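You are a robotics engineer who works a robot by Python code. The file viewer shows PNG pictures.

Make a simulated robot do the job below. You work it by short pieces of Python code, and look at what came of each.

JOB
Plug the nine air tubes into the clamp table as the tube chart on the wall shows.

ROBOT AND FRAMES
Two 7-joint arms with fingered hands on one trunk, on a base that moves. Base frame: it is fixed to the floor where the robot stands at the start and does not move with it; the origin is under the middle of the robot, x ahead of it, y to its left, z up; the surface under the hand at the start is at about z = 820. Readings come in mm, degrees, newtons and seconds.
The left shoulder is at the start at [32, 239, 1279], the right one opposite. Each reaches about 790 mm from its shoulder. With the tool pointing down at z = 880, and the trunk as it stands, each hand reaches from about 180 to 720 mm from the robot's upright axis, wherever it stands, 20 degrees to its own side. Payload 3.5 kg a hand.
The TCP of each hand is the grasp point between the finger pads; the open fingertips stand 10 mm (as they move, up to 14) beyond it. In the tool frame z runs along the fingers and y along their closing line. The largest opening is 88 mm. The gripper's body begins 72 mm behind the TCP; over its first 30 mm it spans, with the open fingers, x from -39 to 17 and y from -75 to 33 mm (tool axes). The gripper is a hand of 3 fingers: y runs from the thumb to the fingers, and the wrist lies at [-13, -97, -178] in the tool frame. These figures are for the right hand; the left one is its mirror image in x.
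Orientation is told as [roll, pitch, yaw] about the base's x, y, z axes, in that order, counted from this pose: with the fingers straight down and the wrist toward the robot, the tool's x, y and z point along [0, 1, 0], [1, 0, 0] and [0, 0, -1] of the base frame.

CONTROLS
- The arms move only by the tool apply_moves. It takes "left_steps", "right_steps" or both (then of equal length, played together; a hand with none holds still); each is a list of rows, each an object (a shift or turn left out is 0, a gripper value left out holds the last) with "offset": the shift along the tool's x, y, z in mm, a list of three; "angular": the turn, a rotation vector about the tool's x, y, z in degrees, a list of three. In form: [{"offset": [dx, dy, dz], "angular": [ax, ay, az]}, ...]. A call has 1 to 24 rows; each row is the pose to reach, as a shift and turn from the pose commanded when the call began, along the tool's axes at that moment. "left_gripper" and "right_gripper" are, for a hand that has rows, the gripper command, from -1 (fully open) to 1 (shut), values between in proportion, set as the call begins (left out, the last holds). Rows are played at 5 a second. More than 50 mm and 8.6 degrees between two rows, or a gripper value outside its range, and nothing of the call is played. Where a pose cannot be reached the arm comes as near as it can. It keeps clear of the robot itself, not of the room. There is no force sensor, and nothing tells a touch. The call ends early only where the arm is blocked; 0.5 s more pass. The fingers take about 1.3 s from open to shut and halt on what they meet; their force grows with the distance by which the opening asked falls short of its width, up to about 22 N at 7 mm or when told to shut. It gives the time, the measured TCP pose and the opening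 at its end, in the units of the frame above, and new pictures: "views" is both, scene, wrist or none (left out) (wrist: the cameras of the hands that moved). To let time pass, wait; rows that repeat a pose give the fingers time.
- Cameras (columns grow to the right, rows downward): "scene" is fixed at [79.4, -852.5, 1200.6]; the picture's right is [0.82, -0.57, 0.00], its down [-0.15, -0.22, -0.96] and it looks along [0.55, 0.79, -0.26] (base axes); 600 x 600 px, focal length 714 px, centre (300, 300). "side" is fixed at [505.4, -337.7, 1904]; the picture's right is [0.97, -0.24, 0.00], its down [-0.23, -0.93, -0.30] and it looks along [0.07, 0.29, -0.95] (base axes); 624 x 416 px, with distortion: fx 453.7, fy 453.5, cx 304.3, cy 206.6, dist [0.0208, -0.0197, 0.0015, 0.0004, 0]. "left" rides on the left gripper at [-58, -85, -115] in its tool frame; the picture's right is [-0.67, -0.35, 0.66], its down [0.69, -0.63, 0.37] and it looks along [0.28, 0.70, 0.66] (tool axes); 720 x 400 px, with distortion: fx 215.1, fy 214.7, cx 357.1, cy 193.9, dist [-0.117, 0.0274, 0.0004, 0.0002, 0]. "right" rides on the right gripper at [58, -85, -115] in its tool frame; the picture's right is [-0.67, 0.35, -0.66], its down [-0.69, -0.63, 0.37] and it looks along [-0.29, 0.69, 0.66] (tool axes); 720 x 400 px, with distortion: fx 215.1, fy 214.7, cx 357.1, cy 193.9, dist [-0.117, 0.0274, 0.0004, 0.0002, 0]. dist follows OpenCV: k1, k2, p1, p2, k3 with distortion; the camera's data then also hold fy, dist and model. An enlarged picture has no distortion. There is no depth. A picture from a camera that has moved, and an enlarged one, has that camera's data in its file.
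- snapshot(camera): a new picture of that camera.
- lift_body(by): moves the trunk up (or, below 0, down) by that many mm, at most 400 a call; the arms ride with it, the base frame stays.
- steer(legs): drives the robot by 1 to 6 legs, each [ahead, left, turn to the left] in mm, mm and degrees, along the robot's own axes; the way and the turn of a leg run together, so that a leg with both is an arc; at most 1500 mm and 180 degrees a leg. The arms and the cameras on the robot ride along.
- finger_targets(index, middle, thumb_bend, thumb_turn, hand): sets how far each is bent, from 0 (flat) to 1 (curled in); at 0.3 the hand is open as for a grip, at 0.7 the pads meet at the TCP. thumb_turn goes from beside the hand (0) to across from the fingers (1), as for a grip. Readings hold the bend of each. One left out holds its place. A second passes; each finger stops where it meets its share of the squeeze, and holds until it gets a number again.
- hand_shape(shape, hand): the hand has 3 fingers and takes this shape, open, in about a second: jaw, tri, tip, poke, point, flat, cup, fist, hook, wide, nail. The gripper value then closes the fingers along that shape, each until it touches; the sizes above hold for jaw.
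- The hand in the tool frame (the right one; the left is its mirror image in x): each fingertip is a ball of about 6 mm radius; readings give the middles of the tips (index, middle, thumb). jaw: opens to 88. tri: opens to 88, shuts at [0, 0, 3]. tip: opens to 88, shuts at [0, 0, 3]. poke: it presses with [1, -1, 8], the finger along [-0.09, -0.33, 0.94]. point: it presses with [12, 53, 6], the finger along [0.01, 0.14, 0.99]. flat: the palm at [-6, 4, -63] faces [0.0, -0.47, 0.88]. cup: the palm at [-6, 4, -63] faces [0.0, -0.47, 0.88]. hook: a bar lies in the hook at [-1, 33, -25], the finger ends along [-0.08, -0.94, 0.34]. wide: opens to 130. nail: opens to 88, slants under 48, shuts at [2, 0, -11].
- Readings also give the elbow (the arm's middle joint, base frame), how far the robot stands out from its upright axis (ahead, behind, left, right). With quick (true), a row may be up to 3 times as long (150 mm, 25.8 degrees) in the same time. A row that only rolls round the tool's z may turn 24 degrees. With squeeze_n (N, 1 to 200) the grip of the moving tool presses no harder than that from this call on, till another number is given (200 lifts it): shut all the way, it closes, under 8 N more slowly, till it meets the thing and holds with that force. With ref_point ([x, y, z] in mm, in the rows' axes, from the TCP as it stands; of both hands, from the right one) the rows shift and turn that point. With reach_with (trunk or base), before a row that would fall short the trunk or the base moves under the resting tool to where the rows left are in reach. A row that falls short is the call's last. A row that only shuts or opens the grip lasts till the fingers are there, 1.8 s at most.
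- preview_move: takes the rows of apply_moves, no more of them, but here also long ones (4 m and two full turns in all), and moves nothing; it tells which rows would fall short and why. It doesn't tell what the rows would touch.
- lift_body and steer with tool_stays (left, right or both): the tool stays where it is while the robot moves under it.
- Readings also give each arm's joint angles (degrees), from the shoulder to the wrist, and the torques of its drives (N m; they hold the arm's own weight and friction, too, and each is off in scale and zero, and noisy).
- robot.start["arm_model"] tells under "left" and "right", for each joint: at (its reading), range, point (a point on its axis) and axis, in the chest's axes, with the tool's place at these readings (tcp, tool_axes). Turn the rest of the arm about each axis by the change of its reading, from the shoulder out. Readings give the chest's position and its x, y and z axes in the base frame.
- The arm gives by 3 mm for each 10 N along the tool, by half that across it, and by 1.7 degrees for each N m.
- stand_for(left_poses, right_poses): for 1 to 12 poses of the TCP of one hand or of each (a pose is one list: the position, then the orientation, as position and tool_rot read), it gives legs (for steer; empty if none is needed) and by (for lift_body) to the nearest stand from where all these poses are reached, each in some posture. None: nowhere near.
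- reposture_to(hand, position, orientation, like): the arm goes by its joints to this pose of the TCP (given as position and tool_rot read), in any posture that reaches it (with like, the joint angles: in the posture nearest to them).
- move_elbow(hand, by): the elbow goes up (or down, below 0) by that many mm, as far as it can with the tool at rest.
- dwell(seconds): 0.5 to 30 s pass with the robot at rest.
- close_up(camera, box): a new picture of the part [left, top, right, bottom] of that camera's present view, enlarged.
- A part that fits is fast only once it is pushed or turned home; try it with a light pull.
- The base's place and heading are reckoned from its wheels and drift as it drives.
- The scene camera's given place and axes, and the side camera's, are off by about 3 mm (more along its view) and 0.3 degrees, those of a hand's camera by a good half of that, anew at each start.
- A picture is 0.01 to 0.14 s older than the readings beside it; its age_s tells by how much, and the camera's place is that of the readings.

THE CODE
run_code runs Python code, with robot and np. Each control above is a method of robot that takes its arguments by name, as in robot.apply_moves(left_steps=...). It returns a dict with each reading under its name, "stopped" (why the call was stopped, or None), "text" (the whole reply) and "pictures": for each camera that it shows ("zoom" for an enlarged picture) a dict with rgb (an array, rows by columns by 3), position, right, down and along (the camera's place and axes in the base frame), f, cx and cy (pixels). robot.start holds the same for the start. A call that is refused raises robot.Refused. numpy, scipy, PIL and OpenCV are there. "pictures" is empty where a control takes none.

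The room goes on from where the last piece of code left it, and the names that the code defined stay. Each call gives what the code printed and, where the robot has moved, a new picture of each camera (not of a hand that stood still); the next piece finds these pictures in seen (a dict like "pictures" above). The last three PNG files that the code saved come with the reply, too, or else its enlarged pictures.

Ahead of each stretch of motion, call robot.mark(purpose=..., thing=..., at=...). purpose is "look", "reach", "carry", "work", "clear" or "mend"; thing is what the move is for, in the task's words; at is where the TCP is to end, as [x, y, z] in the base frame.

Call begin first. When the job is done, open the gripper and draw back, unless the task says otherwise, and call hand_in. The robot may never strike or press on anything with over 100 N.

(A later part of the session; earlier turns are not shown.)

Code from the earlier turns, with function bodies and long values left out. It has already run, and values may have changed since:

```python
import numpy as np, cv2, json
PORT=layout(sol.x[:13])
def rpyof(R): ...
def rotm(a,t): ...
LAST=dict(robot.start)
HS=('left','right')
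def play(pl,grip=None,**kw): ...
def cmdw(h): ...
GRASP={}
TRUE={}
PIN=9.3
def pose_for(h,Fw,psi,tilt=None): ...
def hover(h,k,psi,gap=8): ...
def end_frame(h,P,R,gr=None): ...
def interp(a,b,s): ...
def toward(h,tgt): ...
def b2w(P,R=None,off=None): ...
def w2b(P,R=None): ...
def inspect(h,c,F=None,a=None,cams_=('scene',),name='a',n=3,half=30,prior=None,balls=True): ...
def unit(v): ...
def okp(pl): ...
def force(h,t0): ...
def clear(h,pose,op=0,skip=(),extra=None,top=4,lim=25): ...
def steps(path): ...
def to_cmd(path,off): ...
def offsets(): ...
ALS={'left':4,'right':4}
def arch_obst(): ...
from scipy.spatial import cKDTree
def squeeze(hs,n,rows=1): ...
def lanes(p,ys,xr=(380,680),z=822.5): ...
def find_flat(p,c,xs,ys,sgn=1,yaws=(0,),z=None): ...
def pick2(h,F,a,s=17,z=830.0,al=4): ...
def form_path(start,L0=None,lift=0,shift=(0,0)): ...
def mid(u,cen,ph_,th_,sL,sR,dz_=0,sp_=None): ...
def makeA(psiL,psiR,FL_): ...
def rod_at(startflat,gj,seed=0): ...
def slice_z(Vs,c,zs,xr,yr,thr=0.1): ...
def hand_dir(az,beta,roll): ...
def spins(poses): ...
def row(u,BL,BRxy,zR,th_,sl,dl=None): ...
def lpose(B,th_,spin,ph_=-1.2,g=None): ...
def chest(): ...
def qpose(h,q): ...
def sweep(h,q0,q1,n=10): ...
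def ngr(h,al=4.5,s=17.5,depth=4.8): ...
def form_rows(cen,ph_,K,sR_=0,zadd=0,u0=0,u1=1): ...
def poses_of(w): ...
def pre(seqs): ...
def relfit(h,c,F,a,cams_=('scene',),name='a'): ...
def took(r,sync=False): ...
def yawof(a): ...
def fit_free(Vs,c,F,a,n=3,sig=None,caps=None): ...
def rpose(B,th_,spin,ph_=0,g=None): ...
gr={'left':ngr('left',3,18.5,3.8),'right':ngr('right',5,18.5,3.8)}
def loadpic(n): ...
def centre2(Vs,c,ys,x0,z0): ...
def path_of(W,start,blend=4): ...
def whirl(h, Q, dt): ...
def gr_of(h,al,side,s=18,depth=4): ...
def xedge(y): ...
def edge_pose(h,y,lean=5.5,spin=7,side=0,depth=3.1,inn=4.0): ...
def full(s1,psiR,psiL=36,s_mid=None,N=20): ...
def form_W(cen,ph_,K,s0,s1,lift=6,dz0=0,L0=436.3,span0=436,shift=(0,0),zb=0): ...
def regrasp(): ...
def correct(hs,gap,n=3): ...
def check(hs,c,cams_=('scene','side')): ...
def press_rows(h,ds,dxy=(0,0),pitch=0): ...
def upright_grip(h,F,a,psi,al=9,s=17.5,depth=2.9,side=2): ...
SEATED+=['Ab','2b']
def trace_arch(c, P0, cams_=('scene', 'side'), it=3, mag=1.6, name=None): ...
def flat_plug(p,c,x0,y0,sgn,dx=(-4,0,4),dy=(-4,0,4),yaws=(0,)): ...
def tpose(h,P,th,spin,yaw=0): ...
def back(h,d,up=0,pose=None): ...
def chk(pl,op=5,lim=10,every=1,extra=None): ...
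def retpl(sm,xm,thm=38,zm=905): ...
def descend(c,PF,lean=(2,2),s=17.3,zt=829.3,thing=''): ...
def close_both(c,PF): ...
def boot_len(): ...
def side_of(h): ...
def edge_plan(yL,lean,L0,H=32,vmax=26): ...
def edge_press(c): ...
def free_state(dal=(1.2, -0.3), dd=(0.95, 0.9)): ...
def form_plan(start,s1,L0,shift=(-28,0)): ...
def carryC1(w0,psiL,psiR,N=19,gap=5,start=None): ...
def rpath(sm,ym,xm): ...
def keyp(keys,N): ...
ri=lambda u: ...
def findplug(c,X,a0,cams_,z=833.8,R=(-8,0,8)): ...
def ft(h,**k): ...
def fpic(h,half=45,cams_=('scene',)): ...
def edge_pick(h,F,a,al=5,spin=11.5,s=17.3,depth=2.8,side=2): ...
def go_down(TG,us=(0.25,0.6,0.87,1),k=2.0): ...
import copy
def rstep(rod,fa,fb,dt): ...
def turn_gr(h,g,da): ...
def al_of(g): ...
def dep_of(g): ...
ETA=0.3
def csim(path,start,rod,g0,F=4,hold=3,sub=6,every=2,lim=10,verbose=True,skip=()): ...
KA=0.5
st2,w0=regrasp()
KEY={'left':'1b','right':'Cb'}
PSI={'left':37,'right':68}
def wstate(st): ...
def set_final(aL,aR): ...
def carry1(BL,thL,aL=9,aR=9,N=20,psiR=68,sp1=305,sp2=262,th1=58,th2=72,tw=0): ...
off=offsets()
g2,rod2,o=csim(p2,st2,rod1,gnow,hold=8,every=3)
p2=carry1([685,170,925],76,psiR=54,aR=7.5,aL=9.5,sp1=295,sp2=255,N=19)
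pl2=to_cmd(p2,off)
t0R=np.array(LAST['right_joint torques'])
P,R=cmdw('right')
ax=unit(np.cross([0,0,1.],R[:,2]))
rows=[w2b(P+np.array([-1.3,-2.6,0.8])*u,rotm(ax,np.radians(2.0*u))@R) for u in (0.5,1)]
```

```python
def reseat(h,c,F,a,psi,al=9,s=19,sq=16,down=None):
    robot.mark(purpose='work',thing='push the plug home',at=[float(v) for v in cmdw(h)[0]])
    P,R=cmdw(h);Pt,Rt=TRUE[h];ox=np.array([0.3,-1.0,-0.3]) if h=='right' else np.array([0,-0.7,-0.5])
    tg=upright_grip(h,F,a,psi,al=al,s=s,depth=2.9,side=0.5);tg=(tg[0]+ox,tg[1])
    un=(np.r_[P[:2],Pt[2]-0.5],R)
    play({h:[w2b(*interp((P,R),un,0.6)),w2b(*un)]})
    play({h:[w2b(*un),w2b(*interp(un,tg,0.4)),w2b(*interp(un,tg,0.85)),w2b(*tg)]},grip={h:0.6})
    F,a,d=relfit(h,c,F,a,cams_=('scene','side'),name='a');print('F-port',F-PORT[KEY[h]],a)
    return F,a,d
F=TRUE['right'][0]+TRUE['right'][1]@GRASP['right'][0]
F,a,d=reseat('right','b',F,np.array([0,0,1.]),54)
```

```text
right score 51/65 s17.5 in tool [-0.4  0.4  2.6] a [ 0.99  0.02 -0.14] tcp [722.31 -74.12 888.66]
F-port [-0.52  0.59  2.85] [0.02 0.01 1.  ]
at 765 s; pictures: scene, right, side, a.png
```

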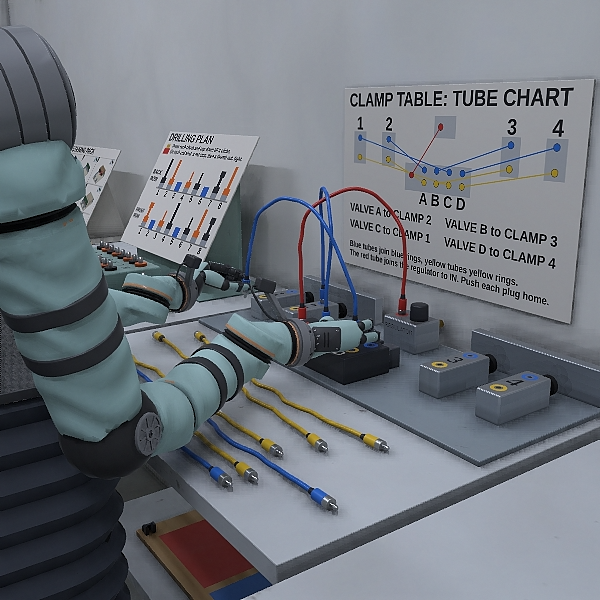

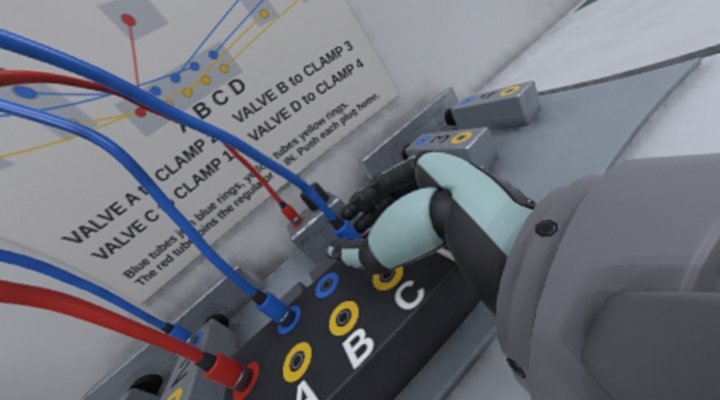

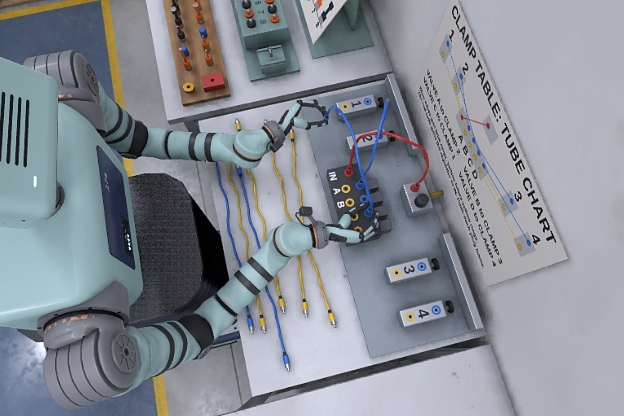

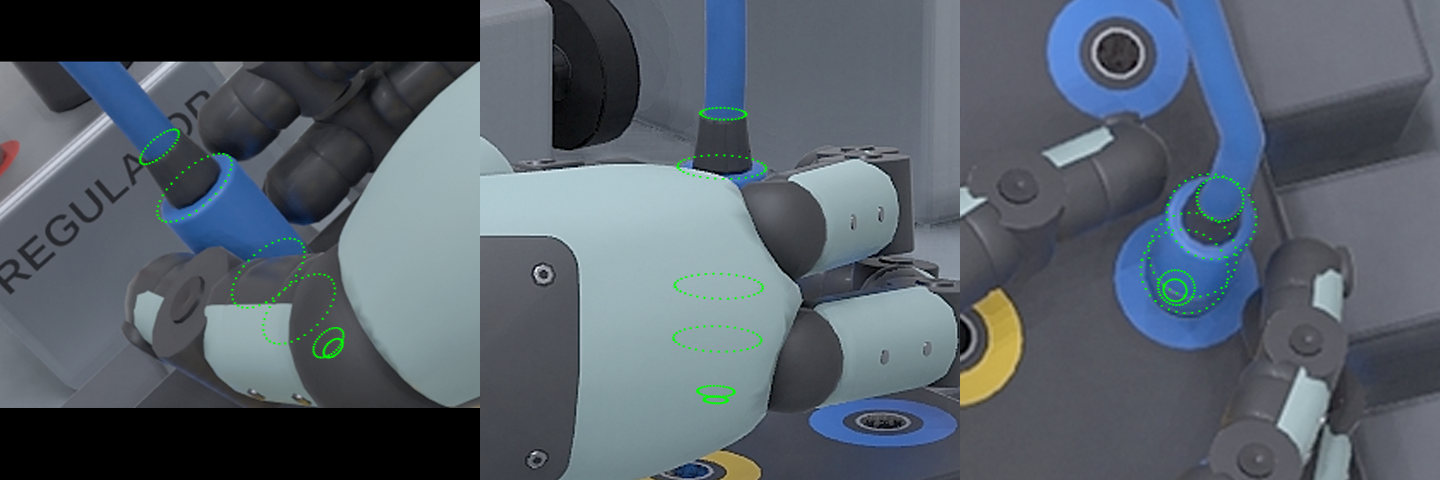

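```python
t0R=np.array(LAST['right_joint torques'])
squeeze(['right'],16)
play({'right':press_rows('right',[2.5,5,7.5,9.5])})
print(LAST['time_s'],force('right',t0R))
Fh=PORT['Cb']+[0,0,0.5];inspect('right','b',Fh,np.array([0,0,1.]),cams_=('scene','side'));check(['right'],'b')
```

```text
squeeze 16 right open 3.8 tips [[6.8, 7.5, 4.1], [-10.1, 9.2, 4.2], [0.0, -10.0, 2.8]] pos [721.8, -74.8, 889.8] [('right_bend', [0.67, 0.66, 0.67, 1.0])] time_s: 766.8
768.2 [ 3.2  2.3 -8.3]
  pnp right 9 d [-0.64  1.38 -1.19  0.04  0.02  0.01] rms 0.21
  right score 56/66 {'right': 28, 'scene': 18, 'side': 20} off [ 0.11 -0.09  0.05  0.04 -0.07 -0.18] sd [0.21 0.16 0.18 0.11 0.23]
    F [724.11 -73.33 868.47] a [-0.04  0.09  1.  ] | s at TCP 14.0 yz [-1.26  2.49] alpha 7.8 side -4.9
  pnp right 9 d [-0.12  0.38 -0.64  0.04  0.02 -0.04] rms 0.21
  right score 57/66 {'right': 28, 'scene': 18, 'side': 20} off [ 0.09 -0.09  0.07  0.06 -0.09 -0.18] sd [0.21 0.15 0.18 0.11 0.23]
    F [724.16 -73.38 868.51] a [-0.04  0.09  1.  ] | s at TCP 14.0 yz [-1.21  2.57] alpha 8.1 side -5.0
   >> right Cb tip [-0.12 -0.45 -8.25] tilt [-2.5  5. ] open 3.6
at 768 s; pictures: scene, right, side, a.png
```

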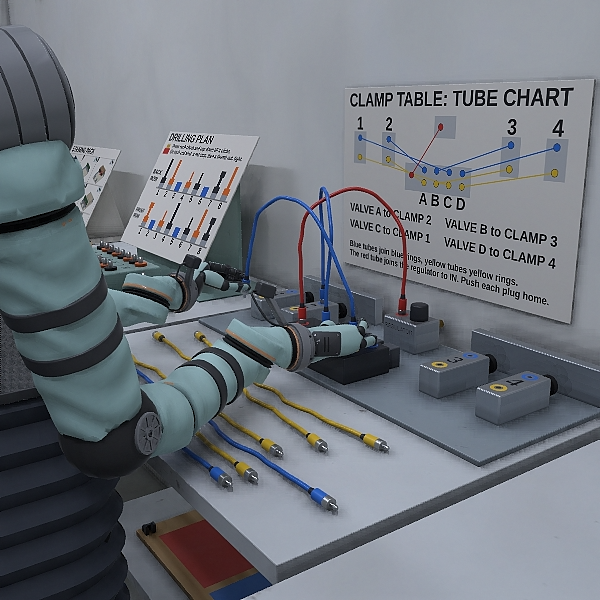

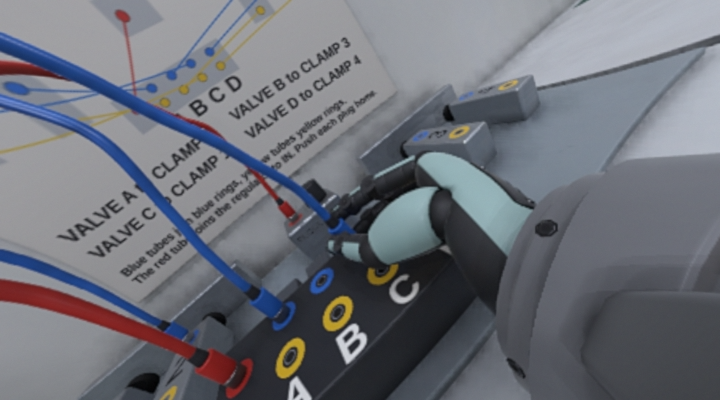

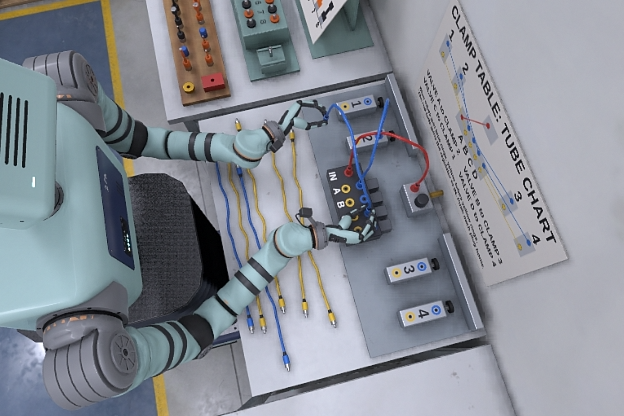

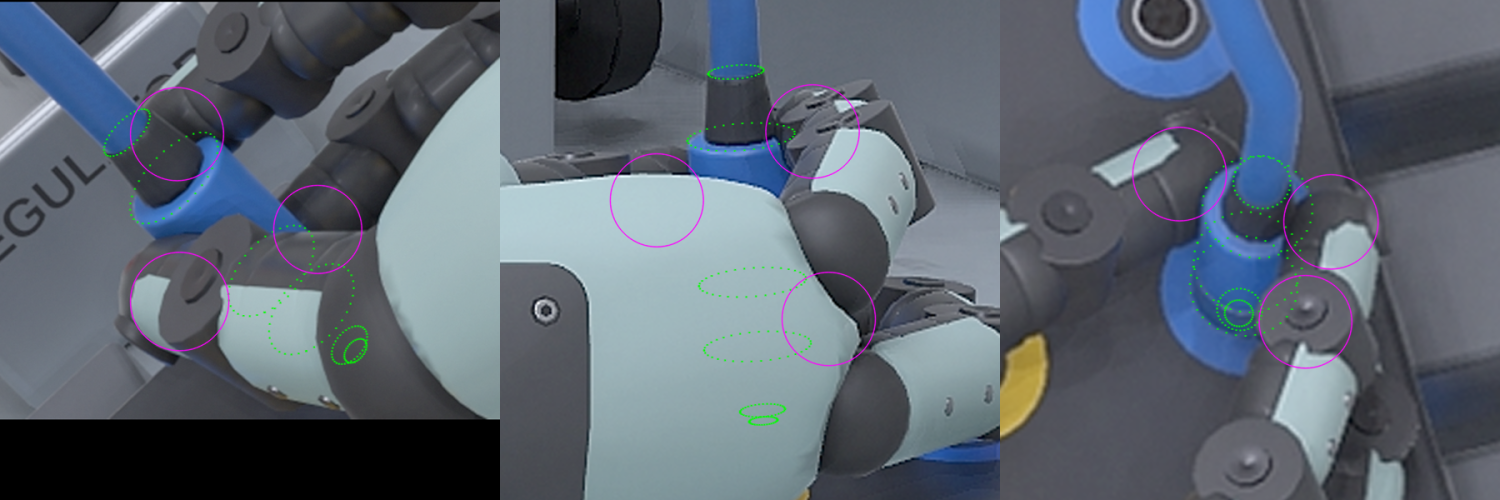

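```python
play({'right':press_rows('right',[0.5,2,3.5,4.5],dxy=(1.0,-2.3))})
print(LAST['time_s'],force('right',t0R))
check(['right'],'b')
```

```text
769.3 [  2.    0.6 -14.9]
  pnp right 9 d [-1.21  0.94 -0.32 -0.06  0.04 -0.  ] rms 0.2
  right score 58/70 {'right': 27, 'scene': 21, 'side': 22} off [ 0.11 -0.05 -0.02  0.01  0.02 -0.12] sd [0.22 0.15 0.18 0.12 0.23]
    F [724.58 -73.77 867.33] a [ 0.01 -0.01  1.  ] | s at TCP 13.4 yz [-0.31  2.28] alpha 8.5 side 2.0
   >> right Cb tip [-0.25  0.09 -9.47] tilt [ 0.8 -0.7] open 4.5
at 769 s; pictures: scene, side, a.png
```

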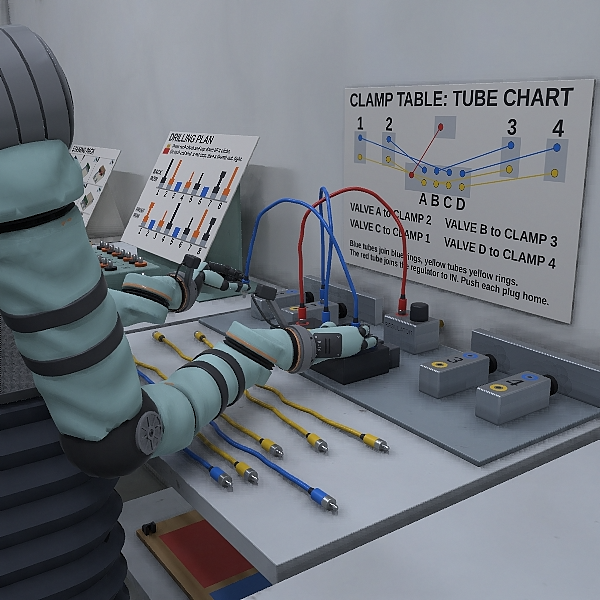

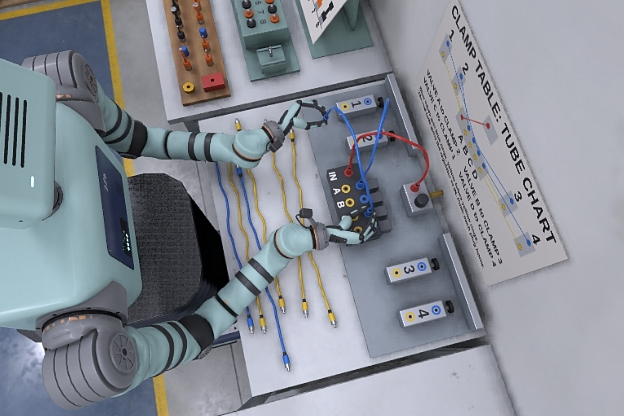

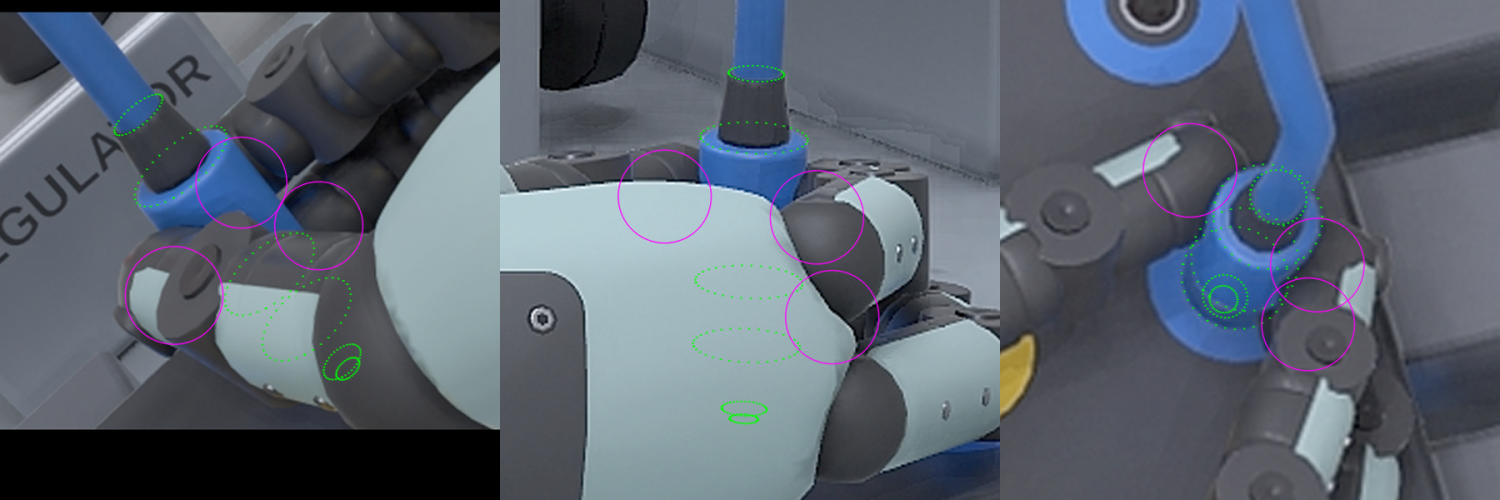

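```python
play({'right':press_rows('right',[-4,-8,-11.5])})
print(LAST['time_s'],force('right',t0R))
inspect('right','b',PORT['Cb'],np.array([0,0,1.]),cams_=('scene','side'));print(TRUE['right'][0]+TRUE['right'][1]@GRASP['right'][0]-PORT['Cb'])
inspect('left','b',name='b')
```

```text
770.3 [ 1.2 -2.3  5.2]
  pnp right 10 d [-0.44  0.51  0.25  0.05 -0.06 -0.02] rms 0.23
  right score 50/57 {'right': 26, 'scene': 13, 'side': 18} off [ 0.07 -0.04 -0.02  0.01  0.02 -0.08] sd [0.28 0.16 0.18 0.13 0.32]
    F [723.88 -73.76 867.38] a [ 0.03 -0.02  1.  ] | s at TCP 17.8 yz [-0.85  1.43] alpha 8.5 side 2.3
[-0.81 -0.02 -0.13]
  pnp left 3 d [ 0.4   0.   -1.11  0.01  0.02 -0.04] rms 0.38
  left score 48/52 {'left': 28, 'scene': 24} off [ 0.1   0.01 -0.01  0.  ] sd [0.52 0.73 0.3  0.22 0.32]
    F [684.97 178.25 890.83] a [ 0.01 -0.23  0.97] | s at TCP 19.0 yz [-0.89  4.53] alpha 11.3 side 2.2
at 770 s; pictures: scene, right, side, a.png, b.png
```

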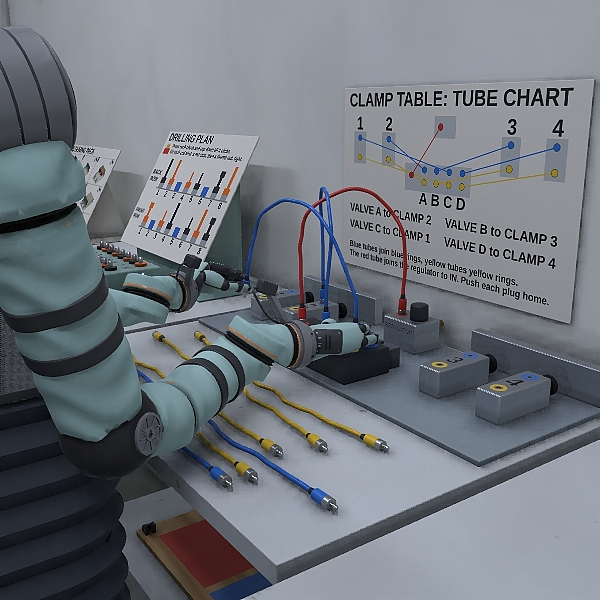

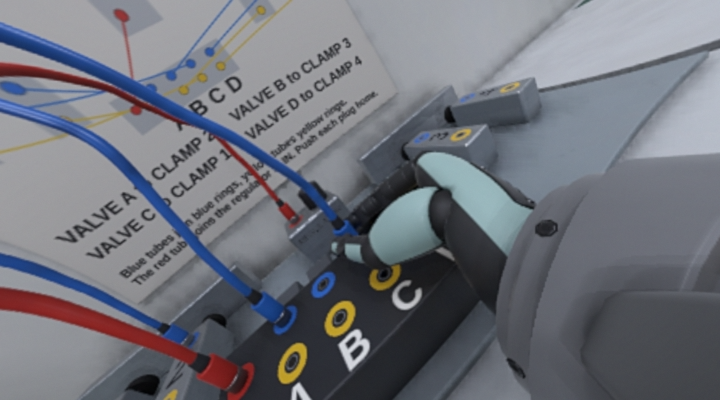

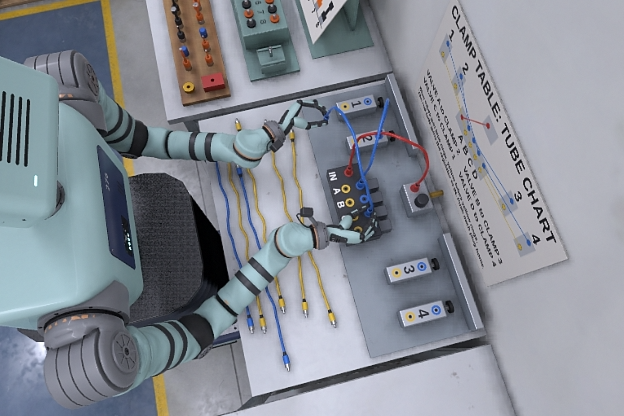

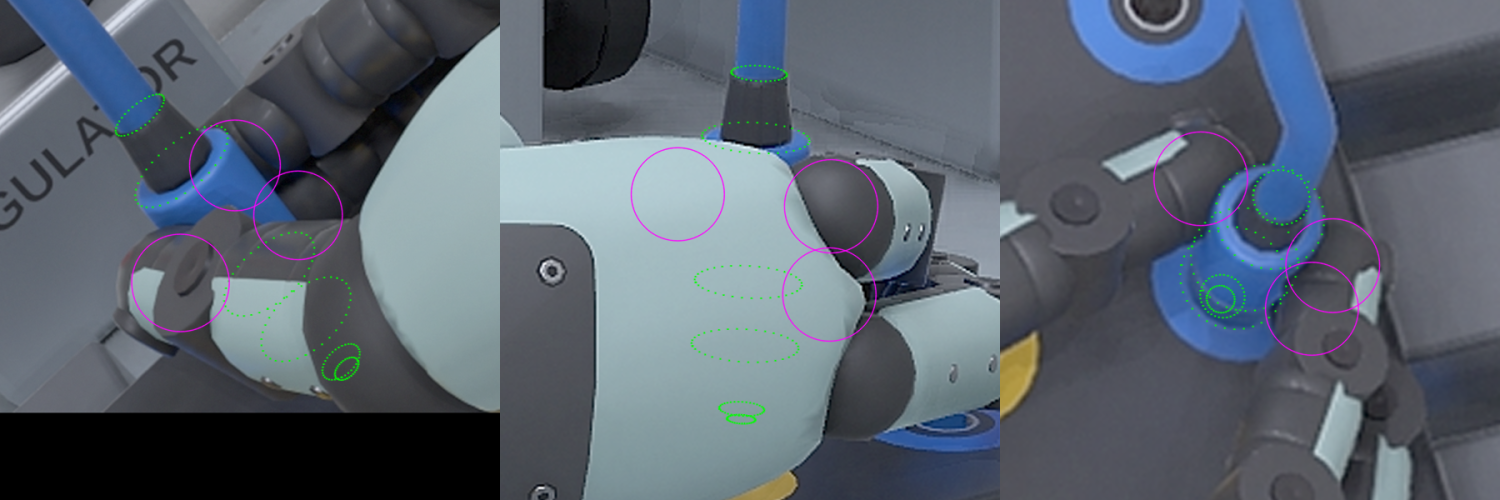

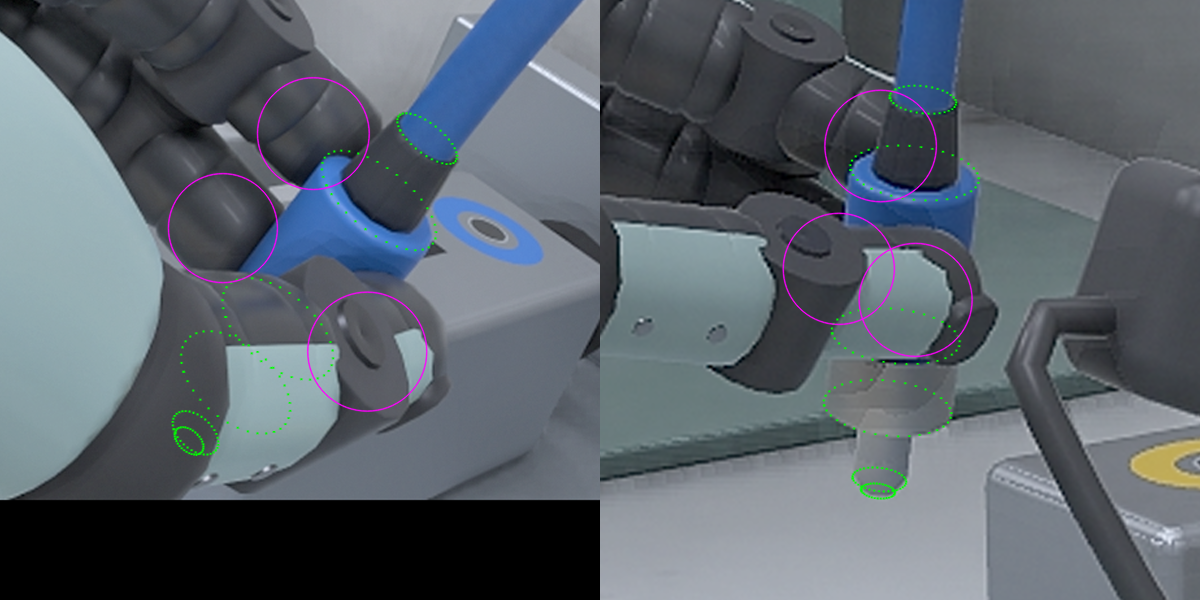

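```python
SEATED.append('Cb')
def csim(path,start,rod,g0,F=4,hold=3,sub=6,every=2,lim=10,verbose=True,skip=(),fixed=()):
    rod=copy.deepcopy(rod);g=dict(g0);seq=[start]+[{h:path[h][i] for h in HS} for i in range(len(path['left']))];seq+=[seq[-1]]*hold;T=cKDTree(arch_obst());out=[]
    for i in range(1,len(seq)):
        for k in range(1,sub+1):
            p={h:interp(seq[i-1][h],seq[i][h],k/sub) for h in HS};rstep(rod,*[end_frame(h,*p[h],g[h]) for h in HS],0.2/sub)
            l=p['left'][1].T@rod.mL/0.41;r=p['right'][1].T@rod.mR/0.41;al={'left':-l[1],'right':r[1]}
            for h in HS:
                if h not in fixed: g[h]=turn_gr(h,g[h],KA*(al[h]+ETA*al_of(g[h])*F/6)*0.2/sub)
        P=rod.P;gap=T.query(np.vstack([P,0.5*(P[1:]+P[:-1])]))[0].min()-6;out.append(dict(g=dict(g),P=P.copy(),al=al))
        if verbose and (i%every==0 or i==len(seq)-1):
            tx={'left':'L al%+5.1f tw%+5.1f sd%+5.1f a=%4.1f'%(al['left'],l[0],l[2],al_of(g['left'])),'right':'R al%+5.1f tw%+5.1f sd%+5.1f a=%4.1f'%(al['right'],r[0],r[2],al_of(g['right']))}
            print('%2d'%i,' | '.join(tx[h] for h in HS if h not in fixed),'| mid %s gap %.0f'%(P[12].round(),gap),*[clear(h,p[h],top=1,lim=lim,skip=skip) for h in HS if h not in fixed])
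    return g,rod,out
st3,_=regrasp();gnow=dict(gr);rod3=copy.deepcopy(rod2)
for k in range(15): rstep(rod3,*[end_frame(h,*st3[h],gnow[h]) for h in HS],0.1)
def solo(h,keys,N,gfin,start):
    # keys: (u, boot xyz, plug axis, psi); gfin: the grasp expected at the end
    g0,a0=GRASP[h],ALS[h];K=[(0,start)]
    for u,B,a,psi in keys:
        g=turn_gr(h,g0,(al_of(gfin)-al_of(g0))*u);g=(g[0]+[0,0,(dep_of(gfin)-dep_of(turn_gr(h,g0,al_of(gfin)-al_of(g0))))*u],g[1]);GRASP[h]=g;ALS[h]=al_of(g);a=unit(np.array(a,float));K.append((u,pose_for(h,np.array(B)-34*a,psi,tilt=a)))
    GRASP[h],ALS[h]=g0,a0;return keyp(K,N)
gf=turn_gr('left',gnow['left'],-5);gf=(gf[0]+[0,0,0.4],gf[1])
aE=unit(np.array([-0.03,-0.07,1]));BE=PORT['1b']+[0,0,3.5]+(PIN+34)*aE
keys=[(0.3,[708,205,920],[0,-0.42,0.9],63),(0.65,[765,212,919],[-0.15,-0.38,0.9],48),(0.88,[800,211,918],[-0.1,-0.2,0.97],39),(1,BE,aE,36)]
N=12;p3={'left':solo('left',keys,N,gf,st3['left']),'right':[st3['right']]*N};print(steps({h:[st3[h]]+p3[h] for h in HS}))
g3,rod4,o=csim(p3,st3,rod3,gnow,hold=8,fixed=('right',))
off=offsets();print(okp(to_cmd({'left':p3['left']+[(p3['left'][-1][0]-[0,0,22],p3['left'][-1][1])]},off)))
```

```text
{'left': (np.float64(17.7), np.float64(6.2)), 'right': (np.float64(0.0), np.float64(0.0))}
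 2 L al -1.5 tw -0.6 sd +2.0 a=11.5 | mid [ 712.   41. 1059.] gap 5 []
 4 L al -0.7 tw -0.7 sd +1.9 a=11.8 | mid [ 713.   47. 1054.] gap 2 []
 6 L al -0.9 tw -0.9 sd +3.7 a=12.1 | mid [ 714.   53. 1051.] gap 2 []
 8 L al -1.1 tw -1.5 sd +6.9 a=12.3 | mid [ 714.   61. 1046.] gap 2 []
10 L al -3.5 tw -2.8 sd+12.9 a=12.5 | mid [ 717.   73. 1038.] gap 1 []
12 L al -4.0 tw -1.8 sd +8.2 a=12.0 | mid [ 729.   73. 1036.] gap -1 []
14 L al -4.3 tw -1.6 sd+10.0 a=11.6 | mid [ 734.   71. 1034.] gap 2 []
16 L al -4.2 tw -1.4 sd+10.0 a=11.2 | mid [ 735.   71. 1033.] gap 2 []
18 L al -4.1 tw -1.3 sd+10.0 a=10.8 | mid [ 735.   71. 1034.] gap 2 []
20 L al -4.1 tw -1.2 sd +9.9 a=10.4 | mid [ 735.   70. 1034.] gap 2 []
(True, 'every row is in reach')
at 770 s; pictures: scene, side
```

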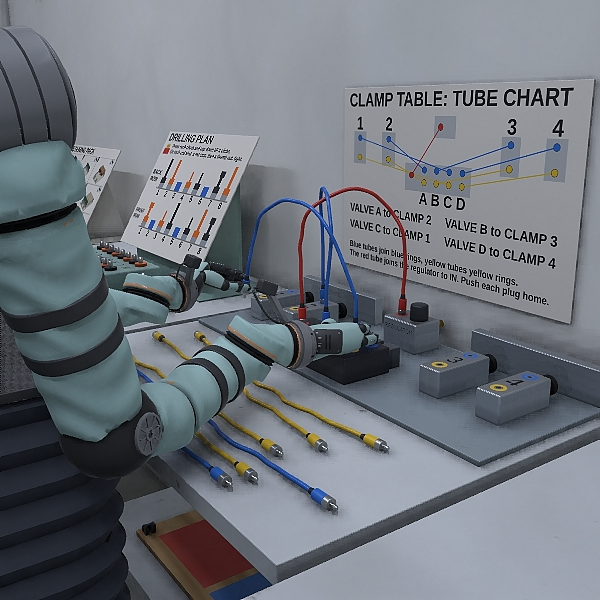

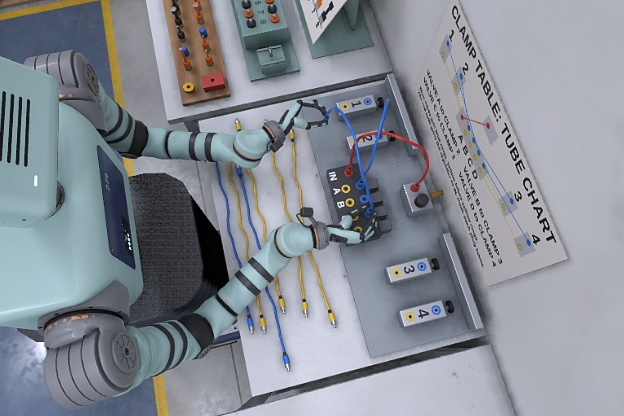

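```python
gf=turn_gr('left',gnow['left'],-3);gf=(gf[0]+[0,0,0.4],gf[1])
aE=unit(np.array([-0.01,-0.04,1]));BE=PORT['1b']+[0,0,4]+(PIN+34)*aE;keys[-1]=(1,BE,aE,36);PSI['left']=36
pL=to_cmd({'left':solo('left',keys,N,gf,st3['left'])},off)['left']
Pr,Rr=cmdw('right');r0=(Pr-[0,0,2],Rr)
pR=[w2b(*r0)]*3+[w2b(*back('right',d,d*0.45,r0)) for d in (1,4,9,15,21,26,30,33,34)]
robot.mark(purpose='carry',thing='blue tube C-1 to clamp 1 blue',at=[float(v) for v in b2w(pL[-1][0])])
play({'left':pL,'right':pR},grip={'right':0.57},squeeze_n=4)
print(LAST['time_s'],LAST['left_opening'])
check(['left'],'b')
```

```text
773.1 8.1
  pnp left 2 d [ 0.38  2.11 -0.    0.02  0.01 -0.05] rms 0.39
  left score 79/96 {'left': 28, 'scene': 37, 'side': 31} off [ 0.14  0.14 -0.01  0.02  0.02 -0.03] sd [0.2  0.24 0.23 0.1  0.11]
    F [809.07 214.2  879.69] a [-0.1  -0.03  0.99] | s at TCP 19.4 yz [-1.    4.97] alpha 11.6 side -1.8
   >> left 1b tip [2.31 0.56 2.92] tilt [-5.8 -1.6] open 8.1
at 773 s; pictures: scene, right, left, side, a.png
```

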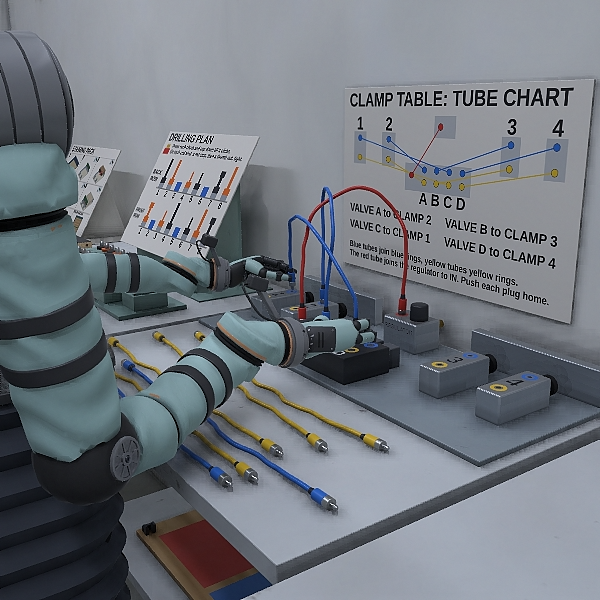

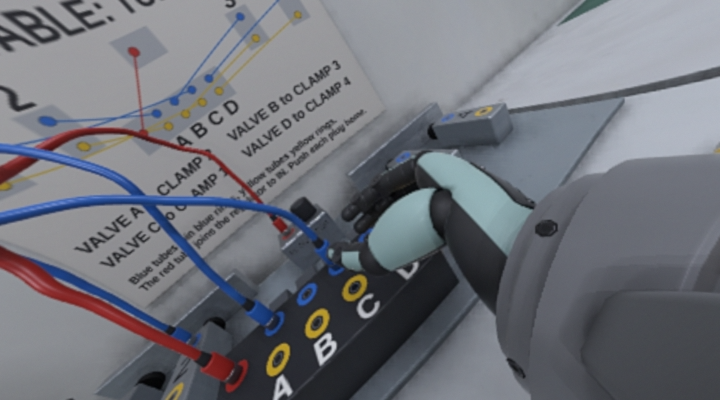

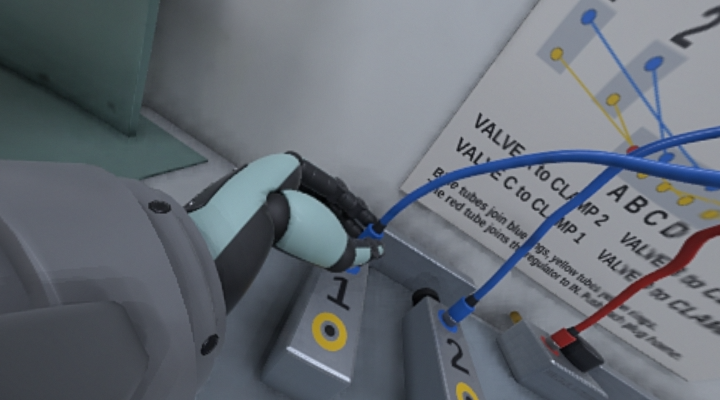

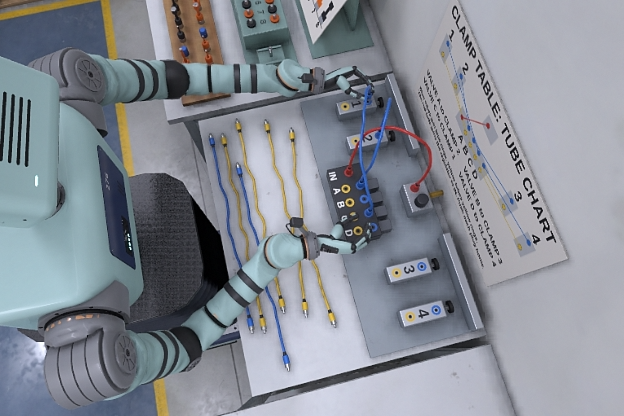

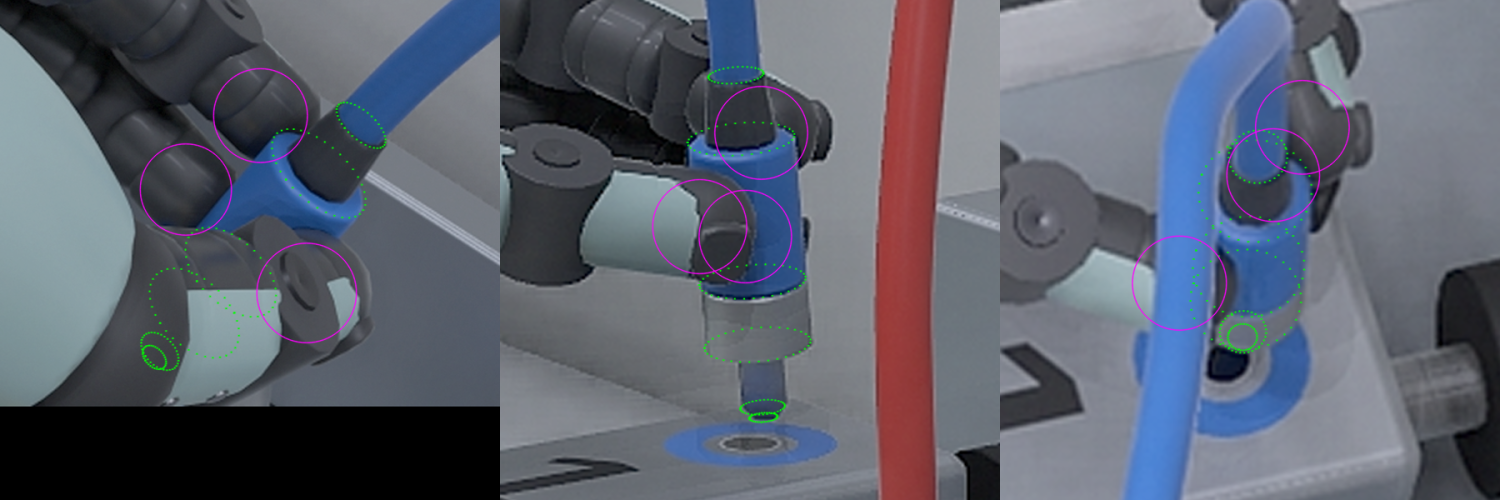

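```python
def engage(h,gap=1.5,deep=5.5,sq=4):
    tg=toward(h,hover(h,KEY[h],PSI[h],gap));c0=cmdw(h)
    rows=[interp(c0,tg,0.55),tg,(tg[0]-[0,0,0.7],tg[1]),(tg[0]-[0,0,gap+deep*0.5],tg[1]),(tg[0]-[0,0,gap+deep],tg[1])]
    robot.mark(purpose='work',thing='plug into port '+KEY[h],at=[float(v) for v in rows[-1][0]])
    play({h:[w2b(*p) for p in rows]},squeeze_n=sq)
t0L=np.array(LAST['left_joint torques'])
engage('left');print(LAST['time_s'],force('left',t0L))
check(['left'],'b')
```

```text
774.3 [ 0.1  0.9 -3.2]
  pnp left 2 d [-0.25  0.59 -0.2   0.01  0.   -0.03] rms 0.21
  left score 59/82 {'left': 27, 'scene': 37, 'side': 18} off [ 0.14  0.08  0.1   0.03 -0.07 -0.05] sd [0.28 0.37 0.23 0.12 0.15]
    F [807.96 213.38 875.24] a [ 0.05 -0.06  1.  ] | s at TCP 17.3 yz [-0.82  7.14] alpha 7.0 side -1.6
   >> left 1b tip [-0.21  0.08 -1.55] tilt [ 2.9 -3.7] open 9.8
at 774 s; pictures: scene, left, side, a.png
```

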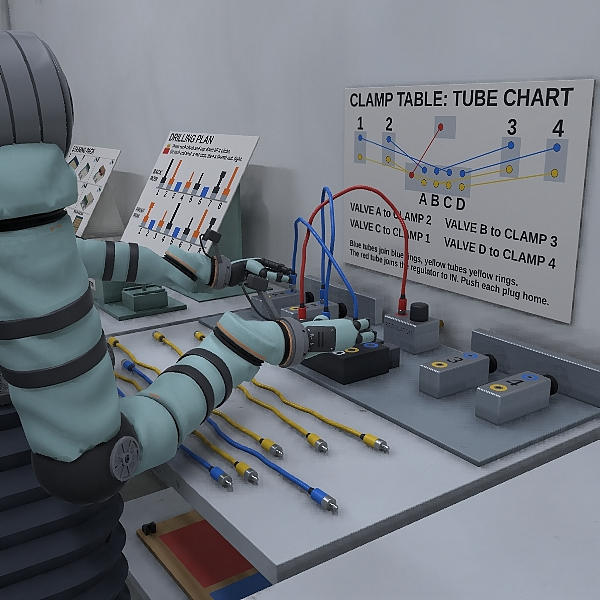

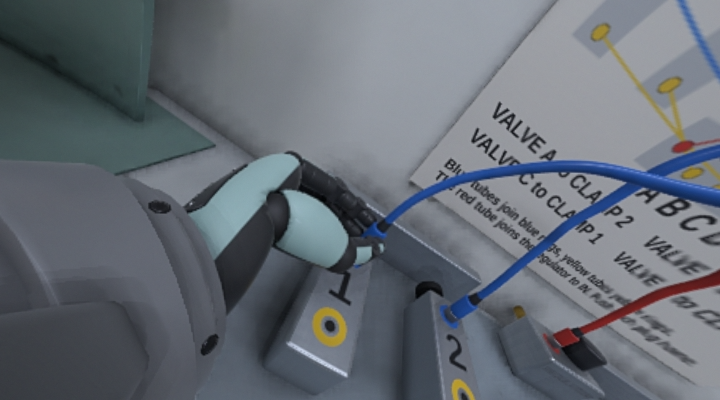

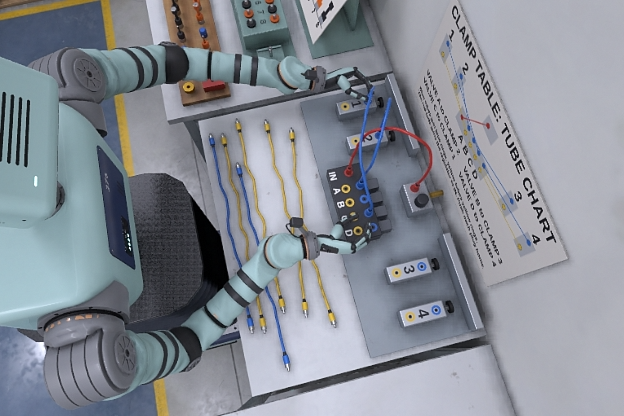

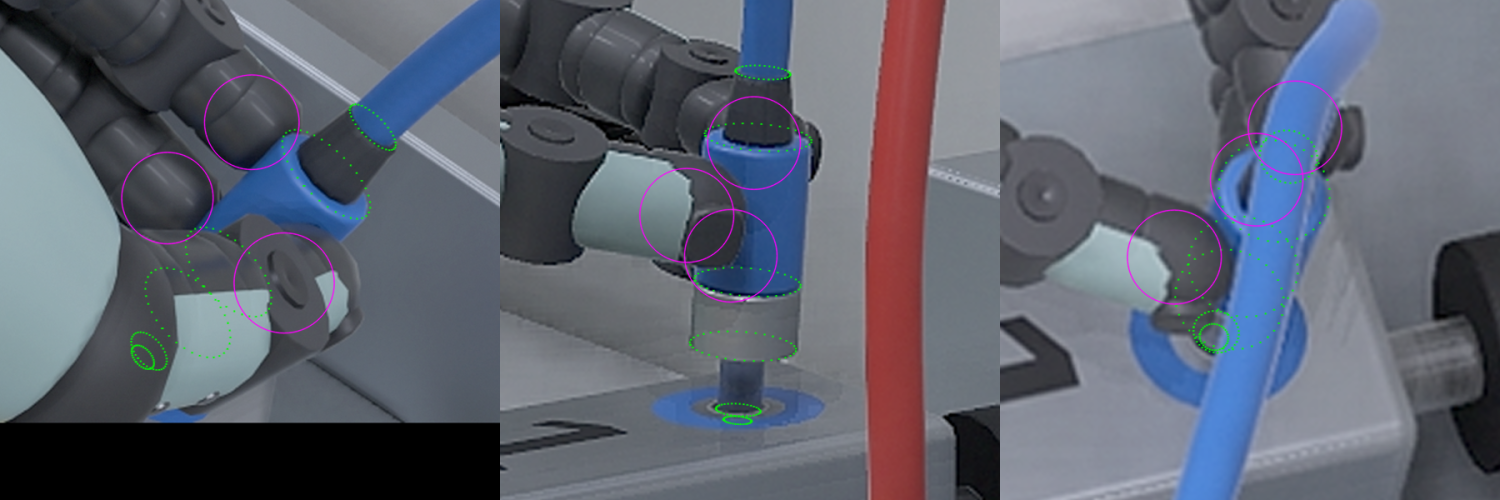

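```python
play({'left':press_rows('left',[0.5,3.5,6.5,8.5])},squeeze_n=12)
print(LAST['time_s'],force('left',t0L))
check(['left'],'b')
```

```text
775.5 [  1.4  -2.1 -11.4]
  pnp left 2 d [-0.34  0.28 -0.23  0.   -0.   -0.01] rms 0.09
  left score 58/82 {'left': 23, 'scene': 36, 'side': 23} off [ 0.15  0.03 -0.04  0.02  0.04 -0.  ] sd [0.24 0.3  0.23 0.12 0.15]
    F [808.05 213.48 872.64] a [ 0.07 -0.1   0.99] | s at TCP 14.3 yz [-0.37  8.  ] alpha 4.6 side -2.1
   >> left 1b tip [-0.26  0.53 -4.11] tilt [ 3.8 -5.9] open 7.8
at 775 s; pictures: scene, left, side, a.png
```

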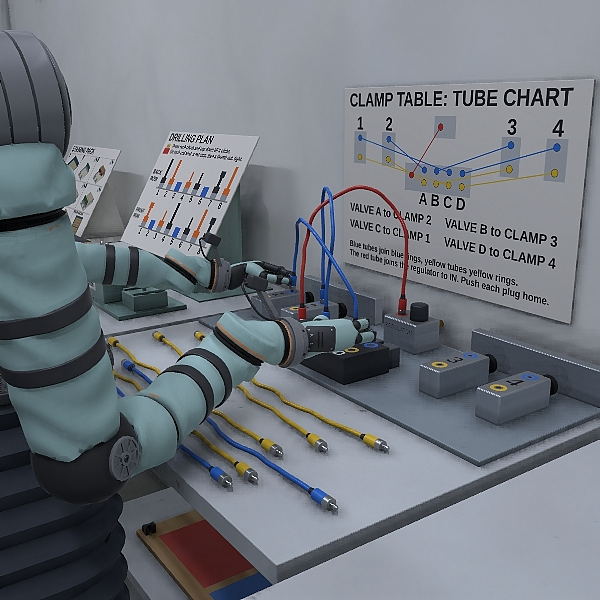

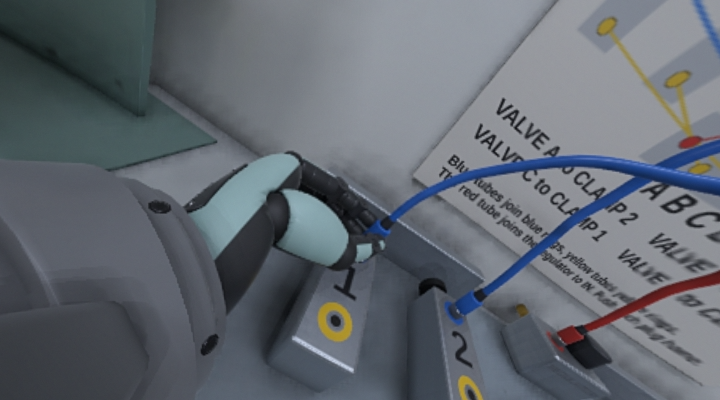

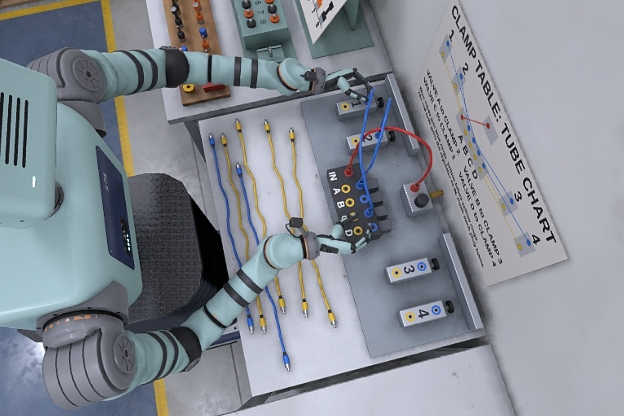

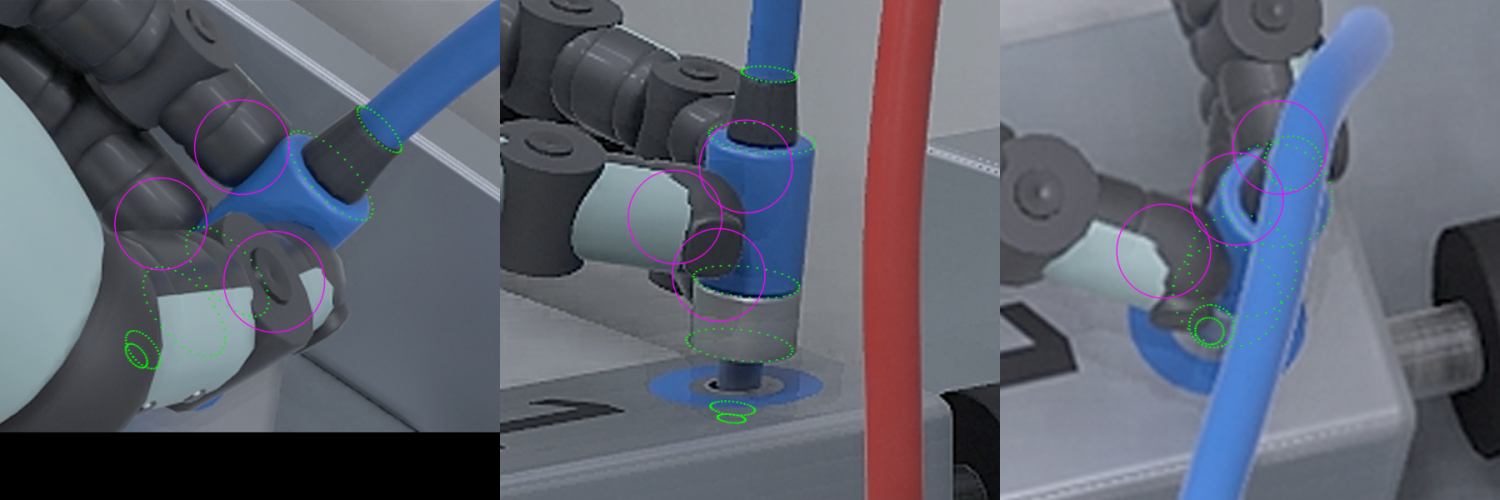

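```python
def reseat(h,c,F,a,psi,al=9,s=18,depth=2.6,g=0.6):
    robot.mark(purpose='work',thing='push the plug home in '+KEY[h],at=[float(v) for v in cmdw(h)[0]])
    P,R=cmdw(h);Pt,Rt=TRUE[h];ox=np.array([0.3,-1.0,-0.3]) if h=='right' else np.array([0,-0.9,-0.3])
    tg=upright_grip(h,F,unit(a*[0.3,0.3,1]),psi,al=al,s=s,depth=depth,side=0.5);tg=(tg[0]+ox+np.r_[a[:2]*0.7*s,0],tg[1])
    un=(np.r_[P[:2],Pt[2]-0.5],R)
    play({h:[w2b(*un),w2b(*interp(un,tg,0.3)),w2b(*interp(un,tg,0.8)),w2b(*tg)]},grip={h:g})
    F,a,d=relfit(h,c,F,a,cams_=('scene','side'),name='a');print('F-port',F-PORT[KEY[h]],'tilt',np.degrees(a[:2]),LAST['time_s'])
    return F,a,d
a=unit(np.array([0.05,-0.08,1]));F=PORT['1b']+[0,0,-4.1]+PIN*a
F,a,d=reseat('left','b',F,a,36,al=8)
```

```text
left score 62/80 s17.5 in tool [ 1.  -1.7  3.9] a [-1.   -0.03 -0.08] tcp [807.5  215.62 891.85]
F-port [ 0.26 -0.52  5.25] tilt [ 1.01 -5.66] 776.6
at 777 s; pictures: scene, left, side, a.png
```

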